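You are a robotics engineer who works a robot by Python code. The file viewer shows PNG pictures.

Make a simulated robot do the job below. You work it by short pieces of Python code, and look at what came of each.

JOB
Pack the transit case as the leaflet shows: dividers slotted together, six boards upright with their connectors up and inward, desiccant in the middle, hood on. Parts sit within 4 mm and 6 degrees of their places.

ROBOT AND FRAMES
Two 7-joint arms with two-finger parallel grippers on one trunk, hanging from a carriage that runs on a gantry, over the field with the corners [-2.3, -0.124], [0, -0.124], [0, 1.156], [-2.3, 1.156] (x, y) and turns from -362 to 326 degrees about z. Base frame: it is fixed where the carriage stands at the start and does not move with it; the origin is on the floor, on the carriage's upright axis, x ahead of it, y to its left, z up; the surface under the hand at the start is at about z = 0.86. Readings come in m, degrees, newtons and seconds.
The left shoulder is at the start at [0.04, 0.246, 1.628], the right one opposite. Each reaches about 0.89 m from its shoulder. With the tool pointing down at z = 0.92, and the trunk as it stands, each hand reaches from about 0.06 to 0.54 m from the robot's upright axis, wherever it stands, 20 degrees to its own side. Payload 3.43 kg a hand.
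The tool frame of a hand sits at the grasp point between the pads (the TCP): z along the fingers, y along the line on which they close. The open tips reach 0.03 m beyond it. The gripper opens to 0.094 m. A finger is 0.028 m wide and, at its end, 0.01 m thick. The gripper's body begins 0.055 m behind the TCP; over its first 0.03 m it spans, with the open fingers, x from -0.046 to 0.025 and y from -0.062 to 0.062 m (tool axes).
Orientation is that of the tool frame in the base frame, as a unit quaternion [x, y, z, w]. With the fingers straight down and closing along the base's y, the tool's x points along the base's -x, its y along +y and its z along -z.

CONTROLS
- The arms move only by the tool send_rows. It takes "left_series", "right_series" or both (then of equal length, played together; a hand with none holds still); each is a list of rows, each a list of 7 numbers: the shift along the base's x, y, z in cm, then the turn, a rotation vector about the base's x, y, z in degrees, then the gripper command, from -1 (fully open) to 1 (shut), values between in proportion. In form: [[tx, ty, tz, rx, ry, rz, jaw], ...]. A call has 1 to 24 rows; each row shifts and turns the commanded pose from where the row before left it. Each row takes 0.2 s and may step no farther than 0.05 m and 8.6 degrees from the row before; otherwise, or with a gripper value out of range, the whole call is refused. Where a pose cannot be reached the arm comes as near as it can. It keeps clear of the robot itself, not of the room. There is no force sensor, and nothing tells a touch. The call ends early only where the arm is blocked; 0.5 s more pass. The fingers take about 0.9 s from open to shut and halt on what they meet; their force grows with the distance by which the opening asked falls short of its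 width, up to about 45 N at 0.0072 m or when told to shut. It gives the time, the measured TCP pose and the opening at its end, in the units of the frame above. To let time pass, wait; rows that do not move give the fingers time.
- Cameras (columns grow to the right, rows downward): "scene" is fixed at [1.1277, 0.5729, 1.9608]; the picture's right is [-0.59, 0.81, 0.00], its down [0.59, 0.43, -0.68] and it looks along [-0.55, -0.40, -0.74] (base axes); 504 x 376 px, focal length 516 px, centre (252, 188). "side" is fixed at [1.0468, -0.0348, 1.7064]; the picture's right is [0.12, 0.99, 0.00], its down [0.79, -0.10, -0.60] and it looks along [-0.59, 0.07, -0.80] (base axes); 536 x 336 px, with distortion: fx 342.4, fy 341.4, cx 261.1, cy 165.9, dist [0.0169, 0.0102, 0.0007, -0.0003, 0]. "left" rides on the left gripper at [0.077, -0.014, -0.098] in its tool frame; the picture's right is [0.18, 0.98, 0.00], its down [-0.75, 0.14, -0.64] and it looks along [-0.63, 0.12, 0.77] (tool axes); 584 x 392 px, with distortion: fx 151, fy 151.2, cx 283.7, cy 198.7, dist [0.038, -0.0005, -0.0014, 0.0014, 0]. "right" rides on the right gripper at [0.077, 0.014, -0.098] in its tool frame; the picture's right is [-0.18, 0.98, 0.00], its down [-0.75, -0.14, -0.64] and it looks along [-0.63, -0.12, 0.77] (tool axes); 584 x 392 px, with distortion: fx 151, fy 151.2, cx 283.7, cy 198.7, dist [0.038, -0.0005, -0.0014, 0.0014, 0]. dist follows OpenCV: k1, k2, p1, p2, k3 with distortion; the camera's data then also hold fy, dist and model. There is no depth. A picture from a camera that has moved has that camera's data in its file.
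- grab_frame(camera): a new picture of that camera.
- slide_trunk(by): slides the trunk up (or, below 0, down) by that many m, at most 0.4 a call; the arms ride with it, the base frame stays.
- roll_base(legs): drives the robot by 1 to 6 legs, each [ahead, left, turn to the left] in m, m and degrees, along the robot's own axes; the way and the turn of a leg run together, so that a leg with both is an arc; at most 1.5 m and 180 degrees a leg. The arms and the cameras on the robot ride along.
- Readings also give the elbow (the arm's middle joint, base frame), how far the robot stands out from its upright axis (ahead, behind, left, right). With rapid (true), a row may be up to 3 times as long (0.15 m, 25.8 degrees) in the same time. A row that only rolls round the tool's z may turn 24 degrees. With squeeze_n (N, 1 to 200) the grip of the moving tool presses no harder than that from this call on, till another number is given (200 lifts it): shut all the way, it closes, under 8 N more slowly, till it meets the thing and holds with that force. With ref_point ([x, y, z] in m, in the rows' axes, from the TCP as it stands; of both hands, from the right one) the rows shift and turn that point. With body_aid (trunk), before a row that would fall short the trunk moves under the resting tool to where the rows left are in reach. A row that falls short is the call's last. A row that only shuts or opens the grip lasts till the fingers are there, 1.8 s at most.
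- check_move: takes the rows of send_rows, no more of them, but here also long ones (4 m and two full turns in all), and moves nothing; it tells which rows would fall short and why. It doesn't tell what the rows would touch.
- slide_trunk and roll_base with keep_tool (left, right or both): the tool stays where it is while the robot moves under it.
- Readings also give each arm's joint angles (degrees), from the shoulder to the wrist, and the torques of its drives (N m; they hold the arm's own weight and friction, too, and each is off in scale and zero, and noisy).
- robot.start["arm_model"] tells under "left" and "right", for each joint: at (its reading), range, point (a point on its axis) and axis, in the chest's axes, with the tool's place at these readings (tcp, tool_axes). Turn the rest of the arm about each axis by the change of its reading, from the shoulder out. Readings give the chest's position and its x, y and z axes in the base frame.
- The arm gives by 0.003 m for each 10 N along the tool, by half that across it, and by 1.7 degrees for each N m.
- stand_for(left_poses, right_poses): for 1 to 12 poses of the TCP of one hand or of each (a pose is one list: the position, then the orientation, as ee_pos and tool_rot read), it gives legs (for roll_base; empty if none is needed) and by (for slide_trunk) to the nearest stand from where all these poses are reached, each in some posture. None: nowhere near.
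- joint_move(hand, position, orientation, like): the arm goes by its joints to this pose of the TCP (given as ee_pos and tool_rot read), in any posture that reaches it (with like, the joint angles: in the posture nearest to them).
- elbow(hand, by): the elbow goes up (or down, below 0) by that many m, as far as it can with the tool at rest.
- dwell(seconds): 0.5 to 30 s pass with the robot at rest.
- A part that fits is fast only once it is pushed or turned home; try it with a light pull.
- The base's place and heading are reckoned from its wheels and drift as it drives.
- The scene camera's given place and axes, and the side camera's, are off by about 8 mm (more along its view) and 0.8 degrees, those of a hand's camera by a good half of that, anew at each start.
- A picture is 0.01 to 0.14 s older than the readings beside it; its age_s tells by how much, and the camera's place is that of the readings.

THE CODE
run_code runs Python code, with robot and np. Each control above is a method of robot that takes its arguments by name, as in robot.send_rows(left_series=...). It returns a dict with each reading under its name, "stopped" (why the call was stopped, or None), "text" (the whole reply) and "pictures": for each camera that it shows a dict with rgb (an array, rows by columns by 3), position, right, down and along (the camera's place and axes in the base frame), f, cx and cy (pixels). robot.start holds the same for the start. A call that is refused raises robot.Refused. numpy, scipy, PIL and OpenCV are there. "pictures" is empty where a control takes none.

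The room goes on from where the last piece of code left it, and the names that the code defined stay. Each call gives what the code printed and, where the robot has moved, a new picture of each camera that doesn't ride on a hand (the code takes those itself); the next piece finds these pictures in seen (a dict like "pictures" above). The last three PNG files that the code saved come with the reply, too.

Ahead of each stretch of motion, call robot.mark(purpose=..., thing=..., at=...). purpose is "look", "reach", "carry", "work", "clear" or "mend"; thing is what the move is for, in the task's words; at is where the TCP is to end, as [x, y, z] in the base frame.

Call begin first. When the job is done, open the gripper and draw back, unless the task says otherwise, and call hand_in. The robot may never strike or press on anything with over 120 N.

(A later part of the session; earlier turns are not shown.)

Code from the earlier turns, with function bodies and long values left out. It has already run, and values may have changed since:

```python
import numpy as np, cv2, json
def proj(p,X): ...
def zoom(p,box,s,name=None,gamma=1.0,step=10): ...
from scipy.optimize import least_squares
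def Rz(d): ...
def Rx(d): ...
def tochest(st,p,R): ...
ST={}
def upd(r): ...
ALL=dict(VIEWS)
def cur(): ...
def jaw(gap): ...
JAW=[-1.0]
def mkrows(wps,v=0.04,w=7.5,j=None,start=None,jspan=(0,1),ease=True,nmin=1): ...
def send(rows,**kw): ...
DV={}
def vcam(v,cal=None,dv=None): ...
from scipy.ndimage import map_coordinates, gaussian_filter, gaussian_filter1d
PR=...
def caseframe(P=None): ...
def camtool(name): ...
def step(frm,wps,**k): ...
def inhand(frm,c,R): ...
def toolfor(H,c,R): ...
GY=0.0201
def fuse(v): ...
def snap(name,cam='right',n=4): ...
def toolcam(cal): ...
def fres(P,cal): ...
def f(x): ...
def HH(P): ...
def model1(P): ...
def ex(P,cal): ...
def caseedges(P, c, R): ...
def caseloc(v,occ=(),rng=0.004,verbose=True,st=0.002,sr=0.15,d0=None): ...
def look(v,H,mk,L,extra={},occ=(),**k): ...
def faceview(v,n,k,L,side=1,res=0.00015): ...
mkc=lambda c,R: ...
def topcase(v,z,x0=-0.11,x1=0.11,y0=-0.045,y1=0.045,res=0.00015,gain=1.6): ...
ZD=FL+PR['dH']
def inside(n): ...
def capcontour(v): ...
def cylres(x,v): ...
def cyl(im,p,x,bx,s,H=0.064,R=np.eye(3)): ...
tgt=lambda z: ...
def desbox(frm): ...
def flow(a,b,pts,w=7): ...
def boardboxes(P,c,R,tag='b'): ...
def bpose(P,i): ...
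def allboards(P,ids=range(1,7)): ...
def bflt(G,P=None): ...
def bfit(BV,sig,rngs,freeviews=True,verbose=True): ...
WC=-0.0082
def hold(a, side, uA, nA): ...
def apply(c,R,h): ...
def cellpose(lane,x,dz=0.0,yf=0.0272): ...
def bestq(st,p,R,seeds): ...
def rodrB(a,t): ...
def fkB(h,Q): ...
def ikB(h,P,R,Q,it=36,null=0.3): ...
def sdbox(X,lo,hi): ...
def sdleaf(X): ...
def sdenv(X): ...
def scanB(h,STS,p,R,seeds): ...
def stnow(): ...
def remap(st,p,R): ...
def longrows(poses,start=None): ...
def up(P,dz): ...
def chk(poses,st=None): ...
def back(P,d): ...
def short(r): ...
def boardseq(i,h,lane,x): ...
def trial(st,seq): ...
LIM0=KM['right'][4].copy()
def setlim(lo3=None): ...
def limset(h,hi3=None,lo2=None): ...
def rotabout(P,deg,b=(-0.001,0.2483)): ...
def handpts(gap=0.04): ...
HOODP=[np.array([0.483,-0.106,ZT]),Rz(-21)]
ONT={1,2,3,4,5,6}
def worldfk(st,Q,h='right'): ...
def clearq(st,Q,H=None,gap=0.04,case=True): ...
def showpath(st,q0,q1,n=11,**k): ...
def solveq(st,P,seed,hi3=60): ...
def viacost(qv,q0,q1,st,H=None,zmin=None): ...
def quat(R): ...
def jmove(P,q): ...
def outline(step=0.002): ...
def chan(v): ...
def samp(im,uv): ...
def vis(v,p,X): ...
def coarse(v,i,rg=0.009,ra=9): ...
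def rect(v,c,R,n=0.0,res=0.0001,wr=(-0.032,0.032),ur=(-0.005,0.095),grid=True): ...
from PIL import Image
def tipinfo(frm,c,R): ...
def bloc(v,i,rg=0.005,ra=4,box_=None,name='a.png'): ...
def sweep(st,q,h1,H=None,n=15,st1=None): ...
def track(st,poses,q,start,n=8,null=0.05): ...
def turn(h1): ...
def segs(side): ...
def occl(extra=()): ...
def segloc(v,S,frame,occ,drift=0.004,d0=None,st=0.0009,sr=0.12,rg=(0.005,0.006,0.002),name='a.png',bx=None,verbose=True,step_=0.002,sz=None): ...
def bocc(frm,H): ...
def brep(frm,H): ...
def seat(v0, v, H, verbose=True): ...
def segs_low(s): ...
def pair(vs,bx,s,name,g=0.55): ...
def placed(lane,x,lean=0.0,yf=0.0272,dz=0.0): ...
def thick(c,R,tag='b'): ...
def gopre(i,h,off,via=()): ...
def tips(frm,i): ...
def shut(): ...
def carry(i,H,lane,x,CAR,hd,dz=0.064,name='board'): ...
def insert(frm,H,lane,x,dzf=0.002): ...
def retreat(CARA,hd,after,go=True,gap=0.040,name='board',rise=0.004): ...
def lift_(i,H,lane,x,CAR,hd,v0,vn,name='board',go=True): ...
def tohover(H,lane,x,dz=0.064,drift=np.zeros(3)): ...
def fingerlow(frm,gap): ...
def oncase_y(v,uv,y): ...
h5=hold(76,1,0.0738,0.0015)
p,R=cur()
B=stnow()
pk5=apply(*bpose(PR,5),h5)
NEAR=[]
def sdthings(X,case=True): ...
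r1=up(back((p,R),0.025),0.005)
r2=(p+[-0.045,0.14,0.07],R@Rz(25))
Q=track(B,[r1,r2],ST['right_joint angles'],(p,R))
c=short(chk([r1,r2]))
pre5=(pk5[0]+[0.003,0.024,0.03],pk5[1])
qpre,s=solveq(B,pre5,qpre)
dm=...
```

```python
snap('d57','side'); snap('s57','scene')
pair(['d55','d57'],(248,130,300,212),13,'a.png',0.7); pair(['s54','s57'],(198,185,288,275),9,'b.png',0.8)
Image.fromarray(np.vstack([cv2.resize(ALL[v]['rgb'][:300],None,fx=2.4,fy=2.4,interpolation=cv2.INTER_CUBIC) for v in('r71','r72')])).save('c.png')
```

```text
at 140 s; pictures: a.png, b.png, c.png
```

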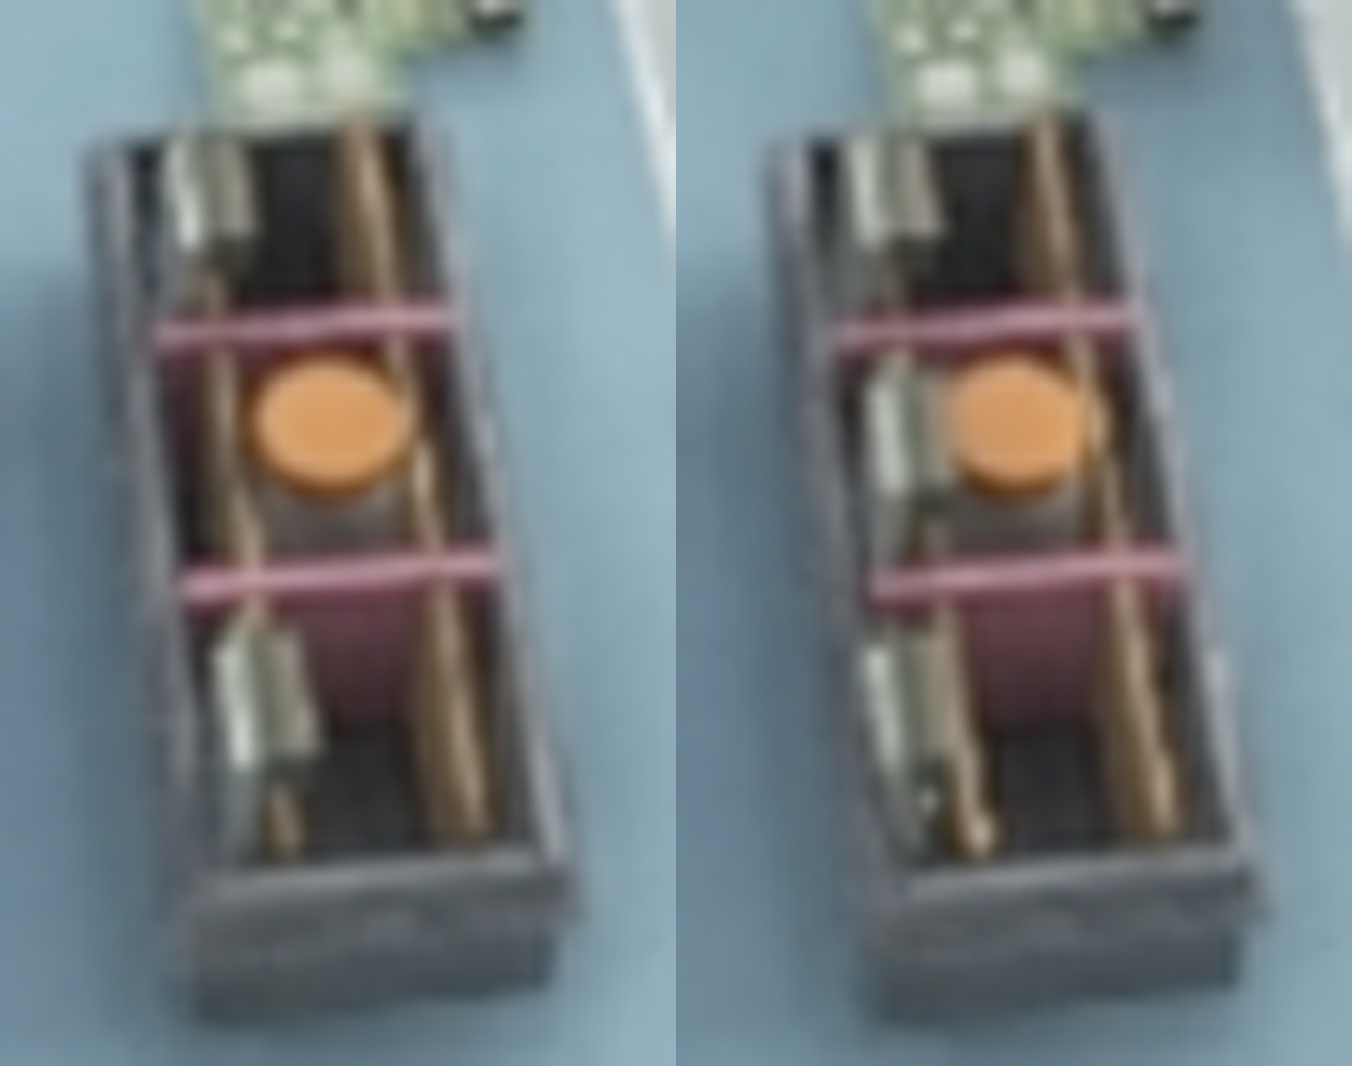

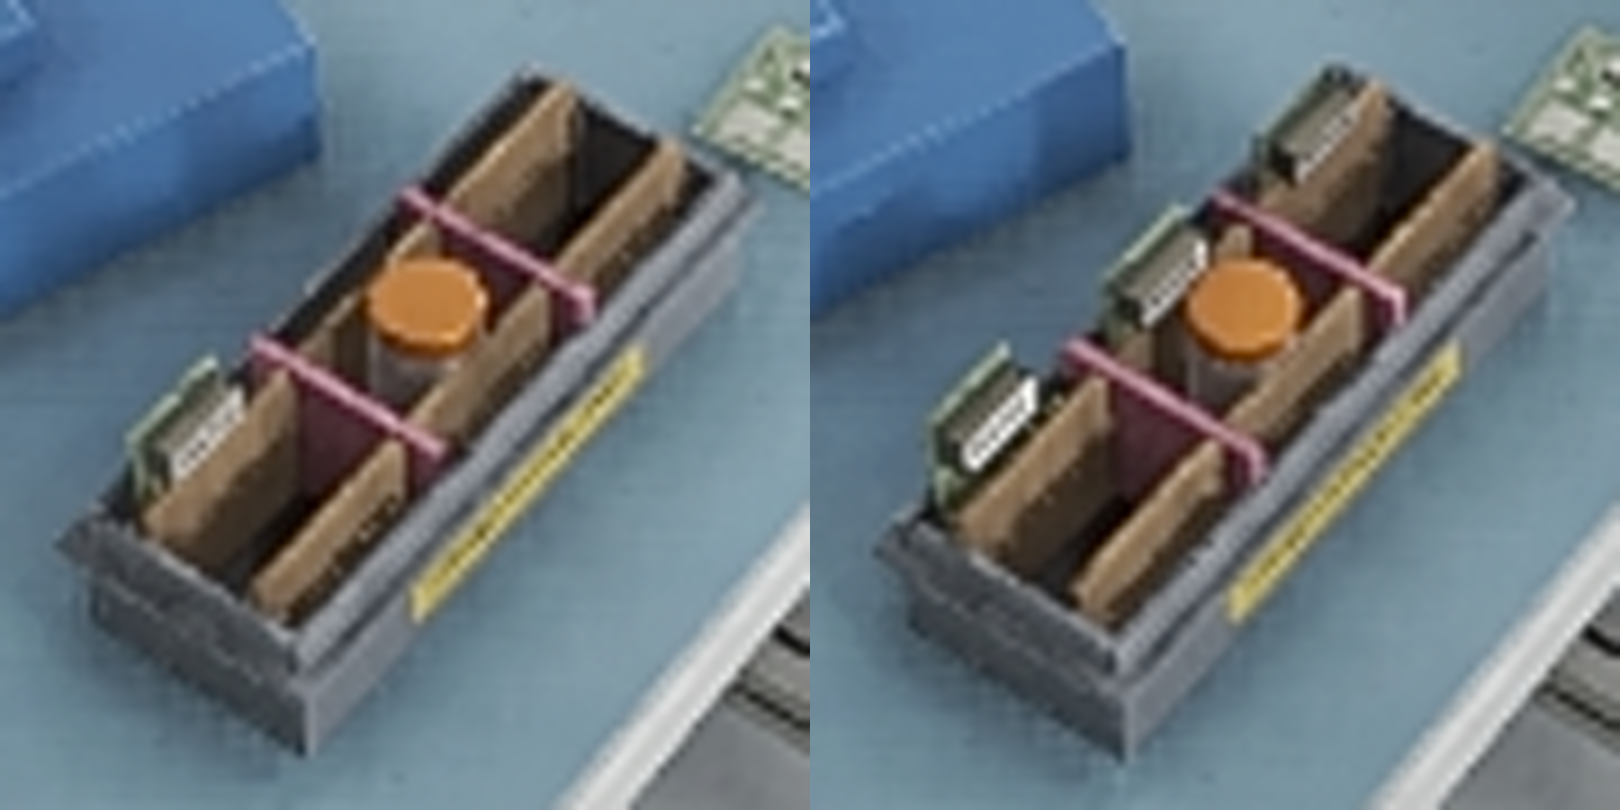

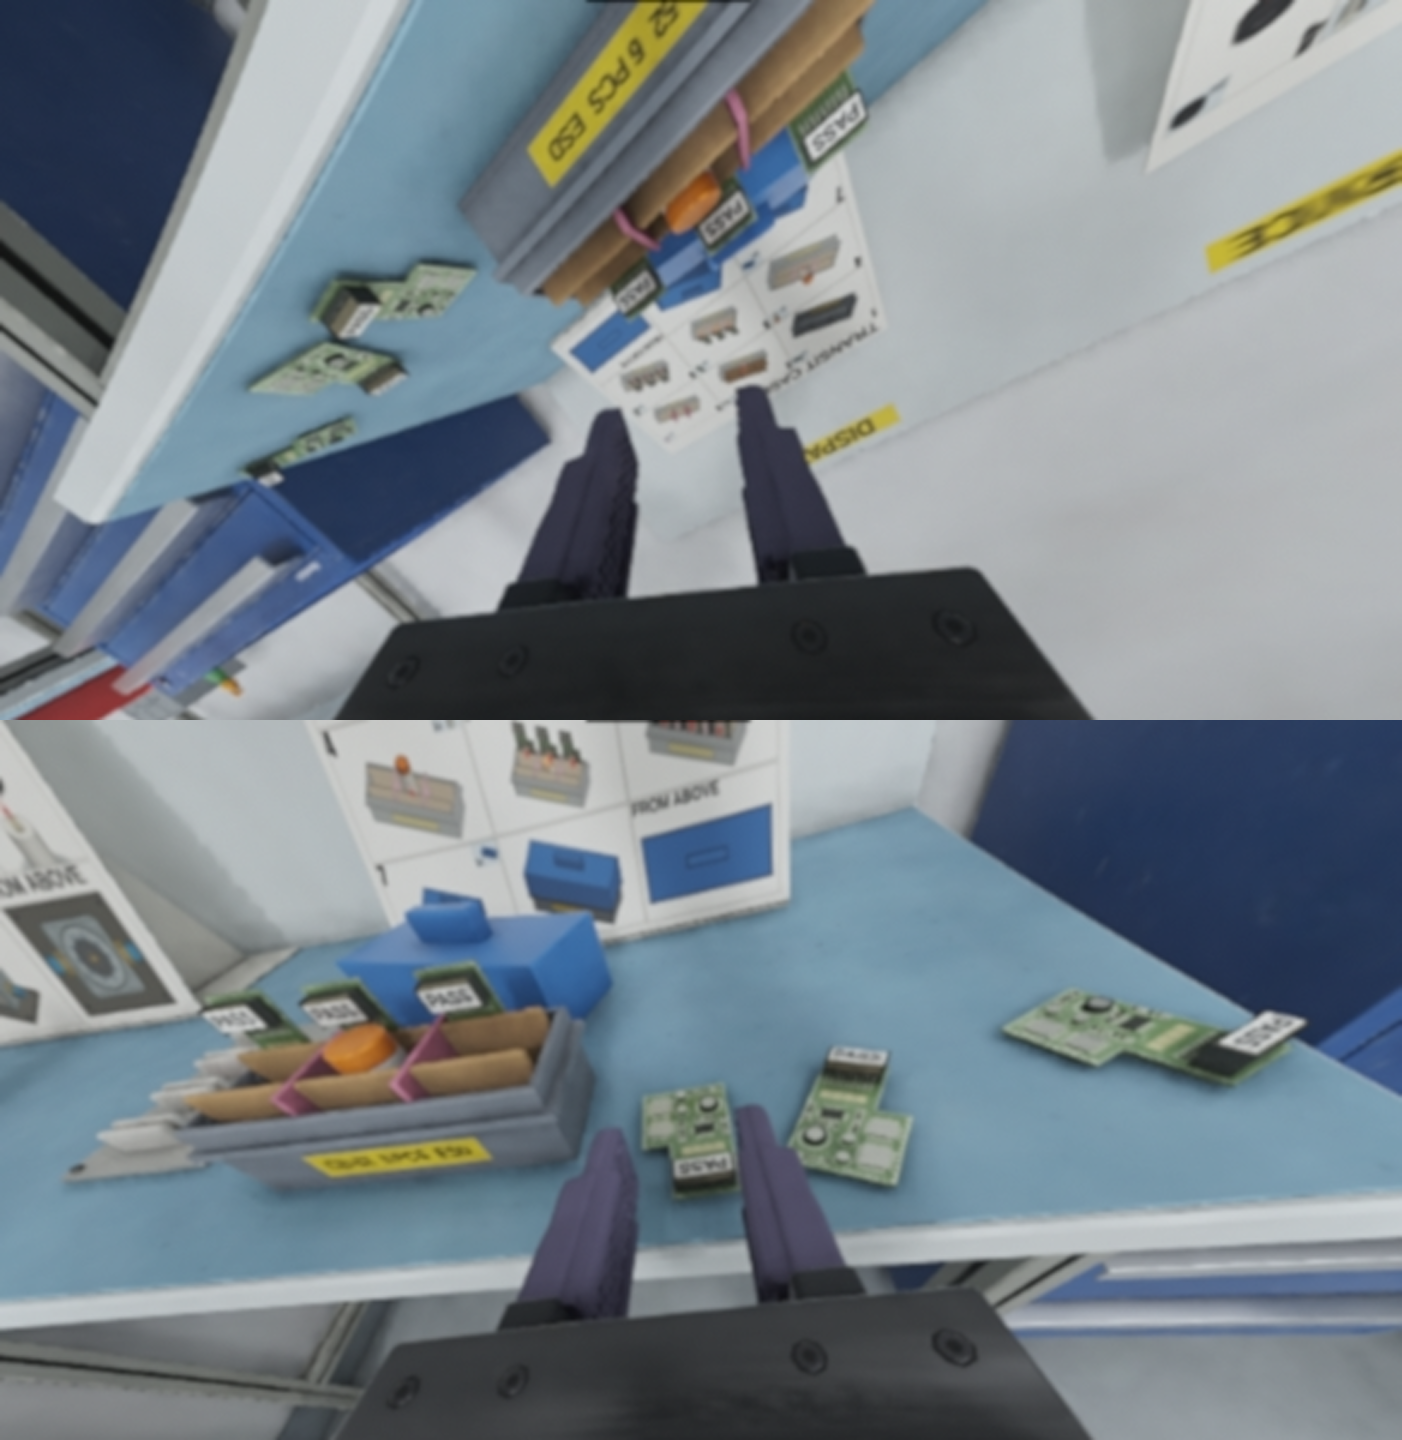

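```python
from scipy.ndimage import gaussian_filter
def shiftfit(v0,v1,pts):
    # planar motion of the case between two pictures of one fixed camera, from patches round points on the case
    p=vcam(v0); c,R=caseframe(); f=lambda v:(lambda a:gaussian_filter(a,0.7)-gaussian_filter(a,3))(np.log(ALL[v]['rgb'].astype(float).mean(2)+15))
    i0,i1=f(v0),f(v1); t=samp(i0,proj(p,c+pts@R.T))
    r=least_squares(lambda d:samp(i1,proj(p,c+[d[0],d[1],0]+pts@(Rz(d[2])@R).T))-t,[0,0.001,0.2],x_scale=[.001,.001,.5],loss='soft_l1',f_scale=0.05,diff_step=1e-3); return r.x
pts=np.array([(x,y,z) for x in np.arange(-0.11,0.1101,0.0015) for y,z in[(yy,ZD) for yy in np.arange(0.014,0.027,0.0015)]+[(yy,0.047) for yy in np.arange(0.03,0.048,0.0015)]]+[(x,y,ZD) for x in list(np.arange(-0.041,-0.027,0.0015))+list(np.arange(0.027,0.041,0.0015)) for y in np.arange(-0.01,0.03,0.0015)]+[(x,y,0.047) for x in np.arange(0.095,0.115,0.0015) for y in np.arange(-0.01,0.04,0.0015)])
for a,b in(('d51','d54'),('d51','d55'),('d51','d57'),('s51','s54'),('s51','s57')): print(a,b,shiftfit(a,b,pts)*[1000,1000,1])
```

```text
d51 d54 [-0.228   0.332   0.1022]
d51 d55 [-0.1704  0.3385  0.0745]
d51 d57 [0.0845 2.0216 0.5909]
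s51 s54 [0.0726 0.2902 0.1108]
s51 s57 [0.0016 1.7947 0.6798]
at 140 s; pictures: none, as the robot has not moved
```

```python
CASE0=(PR['kx'],PR['ky'],PR['kyaw']); PR['ky']+=0.0019; PR['kyaw']+=np.radians(0.62)
FB=0.0015
def segs_all(s):
    S=[g for g in segs(s) if g[2] not in('nrim','de')]+[g for g in segs_low(s) if g[2]=='cend']
    return S
def placedboxes(L):
    o=[]
    for lane,x,lean in L: o+=list(thick(*placed(lane,x,lean,0.0278,-0.001)).values())
    return o
ROW1=[(-1,0.0687,4),(-1,0.001,0),(-1,-0.0678,-1.5)]
DV72=DV['r72'].copy()
for v,nm in(('r71','a.png'),('r72','b.png')): segloc(v,segs_all(1),caseframe(),occl(placedboxes(ROW1)),drift=0.002,d0=np.array([0.001,-0.003,0,0,0,np.radians(-0.35)]),rg=(0.003,0.004,0.002),name=nm)
def label_fit(views,lane,x0,verbose=True):
    # white label on the connector: region score over (x, y of the label, z)
    c,R=caseframe(); n=np.array([0,-lane,0.]); u=np.array([0,0,1.]); w=np.cross(u,n); hw,hu=0.0146,0.0056
    P=[];N=[]
    for s in(-1,1):
        for t in np.linspace(-0.9,0.9,12): P.append(w*hw*t+u*hu*s); N.append(u*s)
        for t in np.linspace(-0.7,0.7,8): P.append(w*hw*s+u*hu*t); N.append(w*s)
    P=np.array(P);N=np.array(N); ims={v:gaussian_filter(ALL[v]['rgb'].astype(float).min(2),0.4) for v in views}; cams={v:vcam(v) for v in views}
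    m0=np.array([x0,lane*(0.0278-0.0105),FB+0.0747])+w*WC
    def sc(D_):
        X=m0+D_[:,None]+P[None]; return sum((samp(ims[v],proj(cams[v],c+(X-N*0.0009)@R.T))-samp(ims[v],proj(cams[v],c+(X+N*0.0009)@R.T))).mean(1) for v in views)
    D_=np.stack(np.meshgrid(np.arange(-0.005,0.0051,0.0004),np.arange(-0.010,0.0101,0.0004),np.arange(-0.003,0.0031,0.0004),indexing='ij'),-1).reshape(-1,3); s=sc(D_)-0.6*(D_[:,2]/0.001)**2; k=np.argsort(-s)[:8]; d=D_[k].mean(0)
    print('board',lane,x0,'x %.1f  face at label height y %.1f  foot z %.1f  lean(out+) %.1f  score %.0f'%((x0+d[0])*1000,(lane*0.0278+d[1])*1000,(FB+d[2])*1000,np.degrees(lane*d[1]/0.0747),s[k[0]])); return d
for x in(0.0676,0,-0.0676): label_fit(['r71','r72'],-1,x)
```

```text
r71 dv [ 1.5 -3.  -0.8] [ 0.04  0.05 -0.24] sd [0.6 0.8 0.5] good 259/299 res [('nl', -0.0), ('fl', 0.4), ('nl', -0.1), ('fl', -0.0), ('nl', -0.1), ('fl', -0.1), ('ct', 0.5), ('ct', -0.5), ('ct', 0.0), ('ct', 0.3), ('ce', 0.2), ('ct', 0.3), ('ct', 0.0), ('ct', -0.2), ('cv', 0.8), ('ce', 0.0), ('rim', -0.5), ('rim', -0.0), ('cend', -0.2), ('cend', 0.1), ('cend', 0.1), ('cend', 0.1)]
r72 dv [ 1.5 -1.  -0.7] [0.07 0.02 0.07] sd [0.7 0.6 0.5] good 224/301 res [('nl', 0.1), ('fl', 0.5), ('nl', 0.0), ('fl', -0.2), ('nl', 0.0), ('fl', 0.1), ('ct', 0.7), ('ct', 0.3), ('ct', -0.1), ('ct', -0.2), ('cv', -0.4), ('ce', -0.1), ('ct', -0.0), ('ct', -0.8), ('rim', 0.3), ('frim', -0.2), ('cend', -0.3), ('cend', 0.4), ('cend', -0.4), ('cend', 0.4)]
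board -1 0.0676 x 68.8  face at label height y -32.4  foot z 1.4  lean(out+) 3.5  score 111
board -1 0 x 1.3  face at label height y -24.7  foot z 0.3  lean(out+) -2.4  score 85
board -1 -0.0676 x -67.1  face at label height y -21.6  foot z -0.7  lean(out+) -4.8  score 86
at 140 s; pictures: a.png, b.png
```

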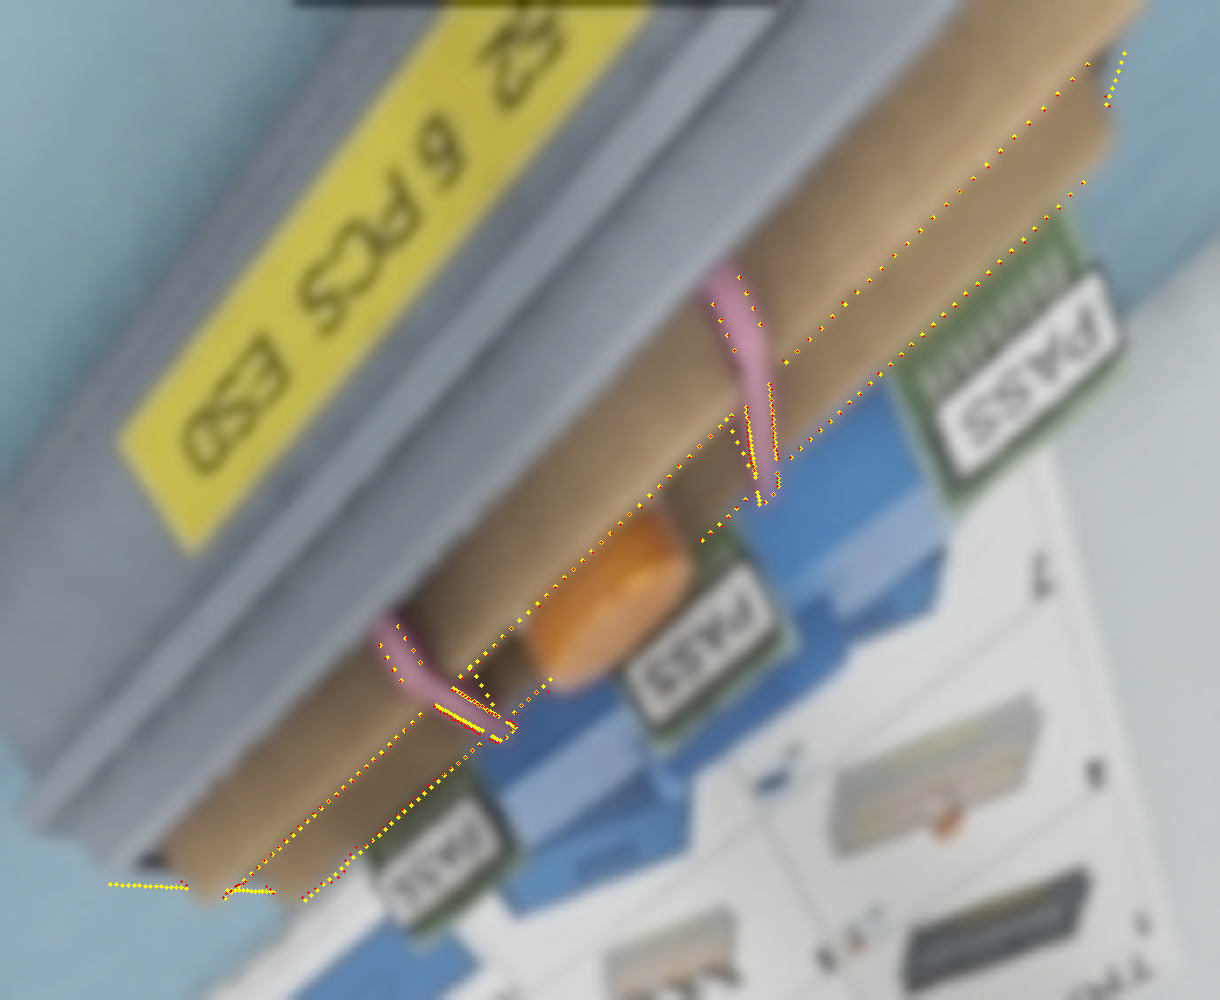

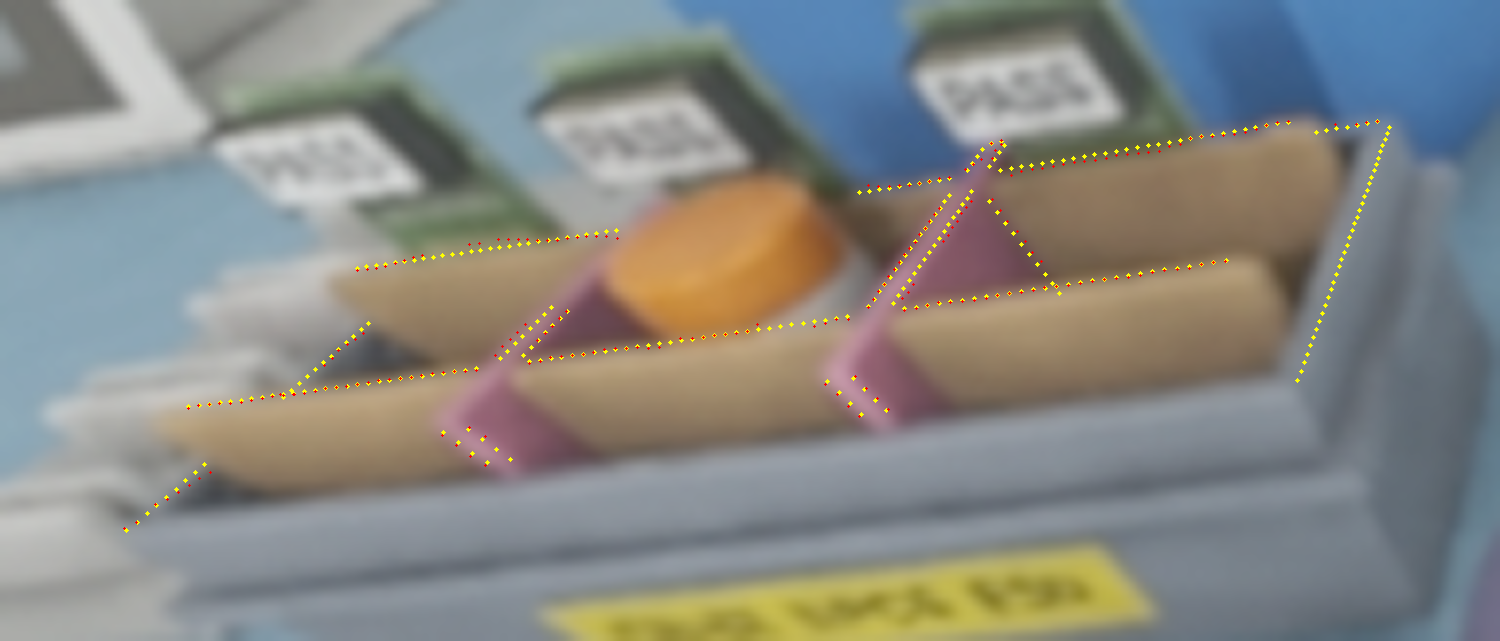

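```python
def sideprof(v,x0,x1,z,ys):
    c,R=caseframe(); p=vcam(v); im=ALL[v]['rgb'].astype(float).mean(2); X=np.array([[(x,y,z) for y in ys] for x in np.linspace(x0,x1,12)])
    uv=proj(p,c+X@R.T); return map_coordinates(im,[uv[...,1],uv[...,0]],order=3).mean(0)
def peak(v,x0,x1,z,y0,rg):
    ys=np.arange(y0-rg,y0+rg,0.0001); f=sideprof(v,x0,x1,z,ys); return ys[f.argmax()]*1000
def sidelean(v,boards,dx=-0.004):
    off=[peak(v,a+dx,b+dx,ZD,GY,0.005)-GY*1000 for a,b in((-0.09,-0.045),(0.045,0.09))]; print('near divider offset',np.round(off,1))
    for lane,x in boards:
        xc=x-lane*0.0082+dx; y=peak(v,xc-0.012,xc+0.012,FB+0.0843,lane*0.029+0.002,0.0085)-np.mean(off); print(lane,x,'top edge centre y %.1f -> face %.1f, lean(out+) %.1f'%(y,y-lane*0.9,np.degrees((abs(y)-0.9-27.8)/84.3)))
sidelean('d57',[(-1,0.0687),(-1,0.001),(-1,-0.0678)])
ys=np.arange(-0.045,0.0,0.001)
for x in(0.0687,0.001,-0.0678): print(np.round(sideprof('d57',x+0.0042-0.012,x+0.0042+0.012,FB+0.0843,ys)).astype(int))
```

```text
near divider offset [1.2 1. ]
-1 0.0687 top edge centre y -36.6 -> face -35.7, lean(out+) 5.4
-1 0.001 top edge centre y -27.8 -> face -26.9, lean(out+) -0.6
-1 -0.0678 top edge centre y -25.1 -> face -24.2, lean(out+) -2.4
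[ 57  57  59  61  65  72  85 102 118 128 127 116  99  83  71  66  67  72  79  84  89  94  98  98  92  78  62  47  36  31  30  32  33  34  34  34  34  34  33  34  34  34  33  34  34]
[ 65  68  71  73  73  71  66  57  47  37  31  31  37  50  68  91 114 131 140 138 126 110  94  83  78  78  82  88  93  95  95  96  98 100 104 108 112 115 118 120 122 123 124 125 126]
[ 98  95  97 102 108 113 113 105  88  69  51  38  33  34  41  50  63  80 101 124 142 149 143 129 114 100  90  85  84  88  94 100 102  98  89  76  62  51  43  39  37  38  38  39  39]
at 140 s; pictures: none, as the robot has not moved
```

```python
DV['r72']=DV72; frm=camtool('r72'); h5=hold(76,1,0.0738,0.0018); pk5=apply(*bpose(PR,5),h5)
mid=(pk5[0]+[0,0.009,0.009],pk5[1]); c=short(chk([(cur()[0]+w[0]-frm[0],w[1]) for w in(mid,pk5,up(pk5,0.05))])); print(c)
if c=='OK':
    step(frm,[mid,pk5],v=0.011); frm=bloc('r73',5,0.003,2); A_,B_,wo=tips(frm,5); snap('d58','side'); zoom(ALL['d58'],(255,105,335,150),16,'b.png')
```

```text
OK
n 5 asked [ -2.8 -22.5 -28.6] read [ -2.3 -21.1 -29.1] pos [0.2922 0.1646 0.8887] rot err [ 0.18  0.27 -0.05] gap 0.0402 q [12.8, 13.7, -125.9, 31.0, -62.0, 39.8, 119.7] tq [0.66, 3.95, -0.3, 2.05, -1.58, 0.38, 0.06]
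coarse r73 5 37.0 [0.6 1.  0. ] 1.0
b5x 0.3046(0.9), b5y 0.0634(0.9), b5a 3.3160(4.0)
r73 [-0.   0.   0.8] [-0.04  0.    0.  ]
A [-7.9 76.   2.9] B [-7.9 69.2 30.1] w off 0.3 tilt 76.0 y axis [1.2 0.3]
at 142 s; pictures: scene, side, a.png, b.png
```

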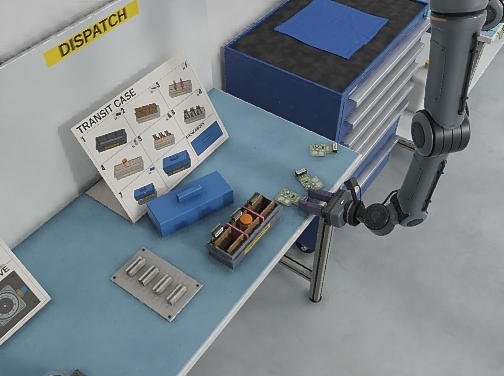

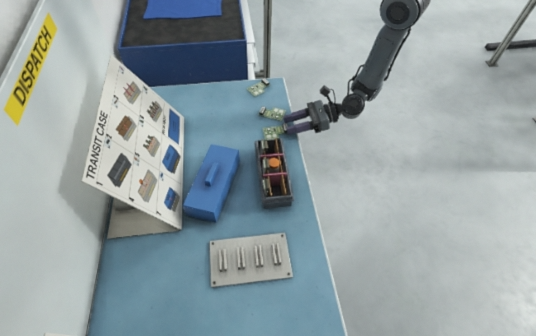

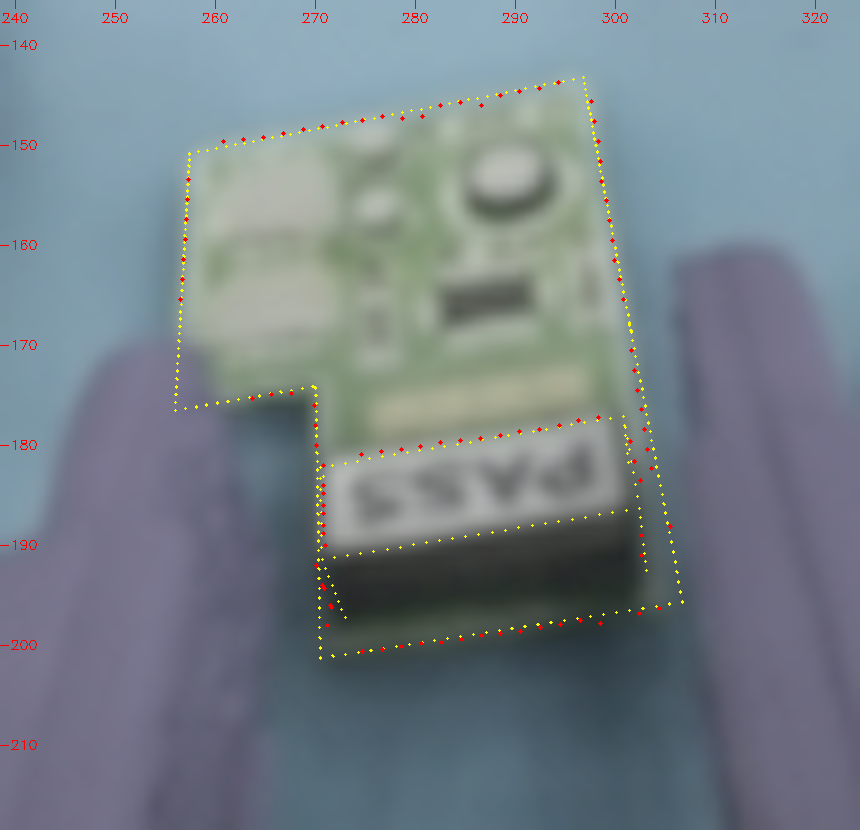

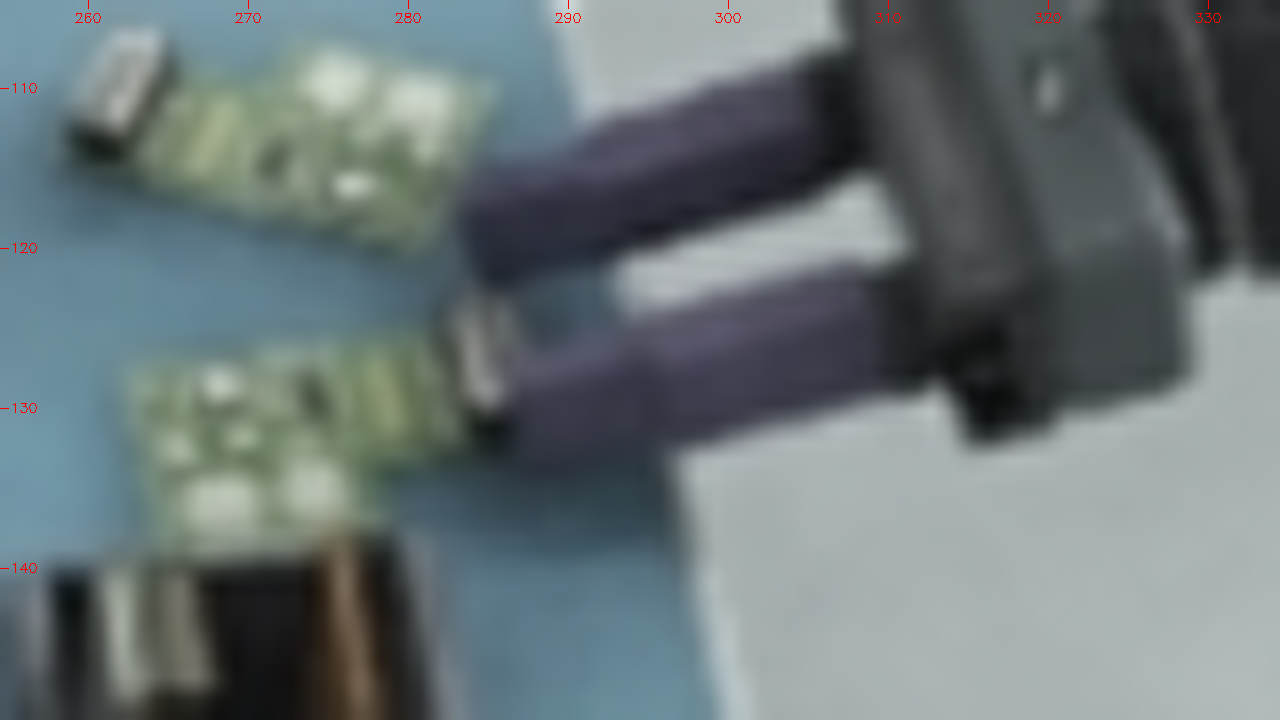

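```python
def finish_grip(frm,pk):
    rows=mkrows([pk],start=frm); print(np.round(rows,2)); r=send(rows+[[0,0,0,0,0,0,JAW[0]],[0,0,0,0,0,0,1.0]],squeeze_n=20); print('gap',ST['right_finger_gap'],cur()[0],ST['right_joint torques'],r['t'])
pk5=apply(*bpose(PR,5),hold(76,1,0.0735,0.002)); pk5=(pk5[0],Rz(-0.5)@pk5[1])
finish_grip(frm,pk5); frm=bloc('r74',5,0.003,2)
```

```text
[[-0.08 -0.25 -0.09 -0.02 -0.3   0.7   0.15]]
gap 0.0302 [0.2925 0.161  0.8887] [0.46, 2.69, -0.71, 1.56, -1.5, 0.55, 0.09] 143.3
coarse r74 5 37.0 [-0.2  2.   0. ] -2.0
b5x 0.3045(0.9), b5y 0.0633(0.9), b5a 1.5605(6.9)
r74 [-0.   0.1  0.8] [-0.06 -0.01 -0.  ]
A [-9.4 72.8  2.1] B [-9.6 66.1 29.2] w off -1.3 tilt 76.1 y axis [-0.98 -0.56]
at 143 s; pictures: scene, side, a.png
```

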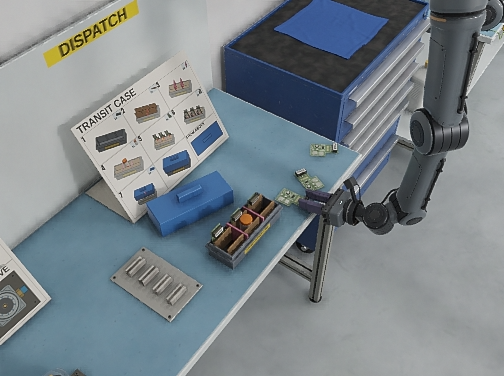

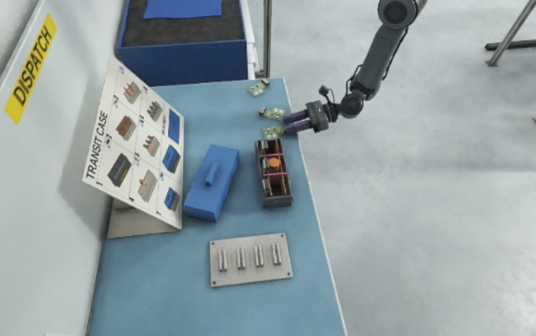

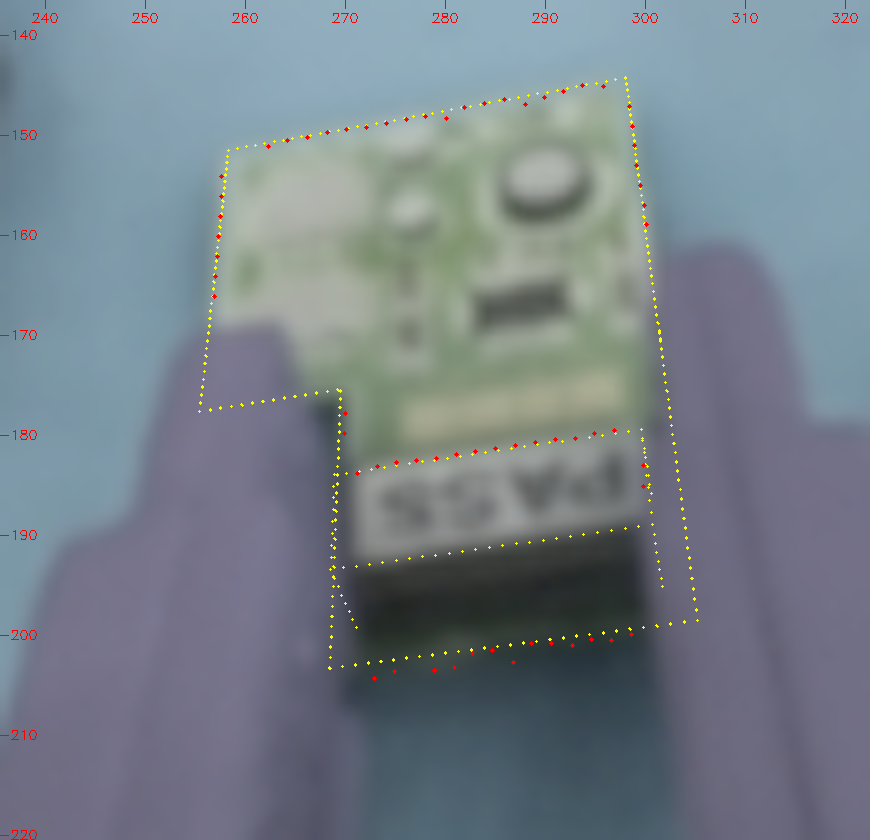

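```python
def idealH(a,uA,nA,wo=-0.0004,yaw=0.0):
    p,Rt=hold(a,1,uA,nA); p=p+[wo,0,0]; c=np.zeros(3); piv=np.array([WC,0.075,0]); Rb=Rz(yaw); return inhand((p,Rt),piv-Rb@piv,Rb)
H=idealH(76.1,0.0728,0.0021); ONT.discard(5); print(H[0],inhand(frm,*bpose(PR,5))[0])
def arcstands(s0,s1,n=10):
    th=np.radians(s1[2]-s0[2]); ch=np.array(s1[:2])-np.array(s0[:2]); v=Rz(-s0[2]-np.degrees(th)/2)[:2,:2]@ch/np.sinc(th/2/np.pi); out=[]
    for f in np.linspace(0,1,n+1):
        xy=np.array(s0[:2])+Rz(s0[2]+np.degrees(th)*f/2)[:2,:2]@v*f*np.sinc(th*f/2/np.pi); out.append((xy[0],xy[1],s0[2]+np.degrees(th)*f,s0[3]))
    return out,[float(v[0]),float(v[1]),float(np.degrees(th))]
def trackst(sts,P,q):
    Q=[np.array(q,float)]
    for s in sts:
        pc,Rc=tochest(s,*P); q,e,m,_=ikB('right',pc[None],Rc[None],Q[-1][None],it=12,null=0.05); Q.append(q[0])
    return np.array(Q[1:])
def marg(Q): return np.minimum(Q-LIM0[:,0],LIM0[:,1]-Q).min(-1)
p0,R0=cur(); B=stnow(); S2_=(-0.008,0.46,22,B[3]); sts,leg=arcstands(B,S2_); print(np.round(sts,3),leg)
hov=toolfor(H,*cellpose(1,0,0.066,0.0288)); plc=toolfor(H,*cellpose(1,0,0,0.0286)); print(hov[0])
for ang,pos in((45,(0.41,0.17,1.06)),(60,(0.43,0.15,1.07)),(72,(0.45,0.13,1.075))):
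    K=(np.array(pos),Rx(ang)@R0); lift=[(p0+[0,0.002,0.025],R0),(p0+[0.025,0.01,0.11],Rx(ang*0.35)@R0),K]
    Q=track(B,lift,ST['right_joint angles'],(p0,R0)); Q2=trackst(sts,K,Q[-1]); Q3=track(S2_,[hov,plc],Q2[-1],K)
    print(ang,np.round(marg(Q))[::3],np.round(marg(Q2)),np.round(marg(Q3))[::4],np.round(Q[-1]),np.round(Q2[-1]),np.round(Q3[-1]))
    print('  ',np.round(np.min(list(clearq(B,Q,H)[0].values()),0)*1000)[::2],short(chk(lift+[remap(s,*K) for s in sts[1:]]+[remap(S2_,*P) for P in(hov,plc)])))
```

```text
[ 0.0015 -0.0086  0.1012] [ 0.0014 -0.0082  0.1014]
[[  0.001   0.248 103.715   1.587]
 [ -0.014   0.266  95.544   1.587]
 [ -0.025   0.286  87.372   1.587]
 [ -0.034   0.307  79.201   1.587]
 [ -0.04    0.329  71.029   1.587]
 [ -0.043   0.352  62.858   1.587]
 [ -0.042   0.375  54.686   1.587]
 [ -0.038   0.398  46.515   1.587]
 [ -0.031   0.42   38.343   1.587]
 [ -0.021   0.441  30.172   1.587]
 [ -0.008   0.46   22.      1.587]] [0.20121625554226352, 0.11430259310450383, -81.71524260475739]
[0.4668 0.0742 1.0297]
45 [20. 21. 20. 21. 25. 28. 35. 31. 25.] [25. 25. 26. 27. 29. 21. 14.  8.  3.  0.  0.] [ 0. 35. 45. 44. 44.] [  10.   82. -115.  119.  -17.  -30.  115.] [  56.   54. -103.  100.  -84.  -39.   79.] [  41.   70. -103.   72.  -22.   13.   28.]
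   [-2.  5. 11. 17. 24. 27. 21. 19. 28. 32. 37. 43. 51.] OK
60 [20. 21. 20. 22. 27. 31. 35. 27. 25.] [26. 25. 24. 24. 25. 26. 28. 30. 28. 21. 15.] [15. 38. 50. 52. 54.] [  -3.   82. -122.  118.   23.  -33.   94.] [ 38.  70. -78. 105. -69. -37.  53.] [ 27.  70. -81.  71. -30.  11.  21.]
   [-2.  5. 11. 17. 24. 27. 21. 16. 21. 24. 30. 38. 51.] OK
72 [20. 21. 20. 22. 28. 34. 33. 27. 21.] [23. 25. 29. 28. 28. 29. 30. 32. 34. 37. 30.] [30. 42. 48. 50. 51.] [ -15.   75. -126.  111.   54.  -30.   83.] [ 28.  79. -68. 104. -54. -23.  38.] [ 21.  69. -73.  70. -33.   9.  18.]
   [-2.  5. 11. 17. 24. 27. 21. 15. 16. 18. 24. 36. 52.] OK
at 143 s; pictures: scene, side
```

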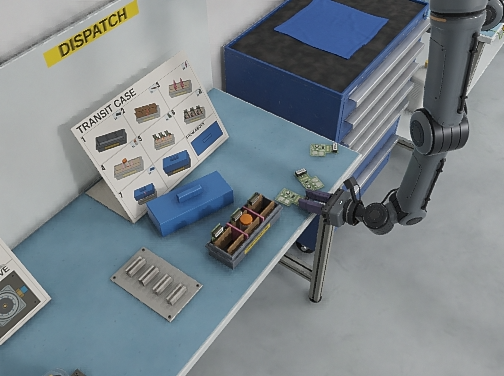

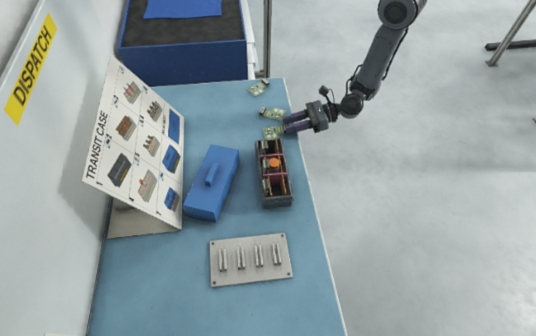

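```python
K=(np.array([0.445,0.135,1.08]),Rx(72)@R0); lift=[(p0+[0,0.002,0.025],R0),(p0+[0.015,0.02,0.125],Rx(25)@R0),K]
Q=track(B,lift,ST['right_joint angles'],(p0,R0)); print(np.round(np.min(list(clearq(B,Q,H)[0].values()),0)*1000)[::2],np.round(marg(Q))[::3])
c=short(chk(lift+[remap(s,*K) for s in sts[1:]]+[remap(S2_,*P) for P in(hov,plc)])); print(c)
if c=='OK':
    robot.mark(purpose='carry',thing='board 4',at=plc[0].tolist())
    step((p0,R0),lift,v=0.035,w=7.5); snap('r75'); H2=seat('r74','r75',H); zoom(ALL['r75'],(150,60,420,260),5,'b.png')
    c=short(chk([remap(s,*cur()) for s in sts[1:]])); print(c)
    if c=='OK':
        r=upd(robot.roll_base(legs=[leg],keep_tool='right')); print(r['text'][:900]); snap('r76'); zoom(ALL['r76'],(150,60,420,260),5,'a.png')
```

```text
[-2.  5. 11. 17. 24. 30. 26. 26. 34. 31. 34. 44. 58.] [20. 21. 20. 22. 27. 31. 30. 24. 21.]
OK
n 12 asked [152.5 -26.  191.3] read [153.3 -26.  190.9] pos [0.4458 0.135  1.0796] rot err [-0.33 -0.24 -0.17] gap 0.0302 q [-20.6, 76.2, -118.5, 112.6, 52.0, -30.3, 81.5] tq [-7.93, 12.92, -6.91, 3.3, -0.12, -0.07, 0.1]
seat change mm [ 0.04 -0.39 -0.03] deg [-0.26 -0.26 -0.11] rms 0.38
OK
t: 158.3
left_ee_pos: [0.352, 0.8654, 1.1202]
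left_tool_rot: [-0.187, 0.982, 0.0, 0.001]
left_finger_gap: 0.0938
left_joint angles: [9.9, -4.7, 9.1, 93.2, -27.1, -103.7, 18.2]
left_joint torques: [9.62, -1.33, -0.61, 8.05, -0.02, -0.02, -0.06]
left_elbow: [0.0346, 0.7151, 1.2627]
right_ee_pos: [0.4479, 0.1344, 1.0792]
right_tool_rot: [-0.704, 0.708, -0.042, -0.009]
right_finger_gap: 0.0302
right_joint angles: [23.4, 78.3, -62.6, 104.8, -55.0, -24.6, 39.0]
right_joint torques: [8.76, 14.69, 7.24, 2.09, 0.02, -0.08, 0.07]
right_elbow: [0.2909, -0.0356, 1.506]
trunk travel left (down, up): [-0.743, 0.038]
robot x, y, heading: [-0.0044, 0.4544, 21.6]
stands out: [0.529, 0.094, 0.317, 0.643]
chest position: [-0.0053, 0.4624, 1.5898]
chest axes: [[0.9296, 0.3686, 0.0001], [-0.3686, 0.9296, 0.0], [-0.0001, 0.0, 1.0]]
at 158 s; pictures: scene, side, b.png, a.png
```

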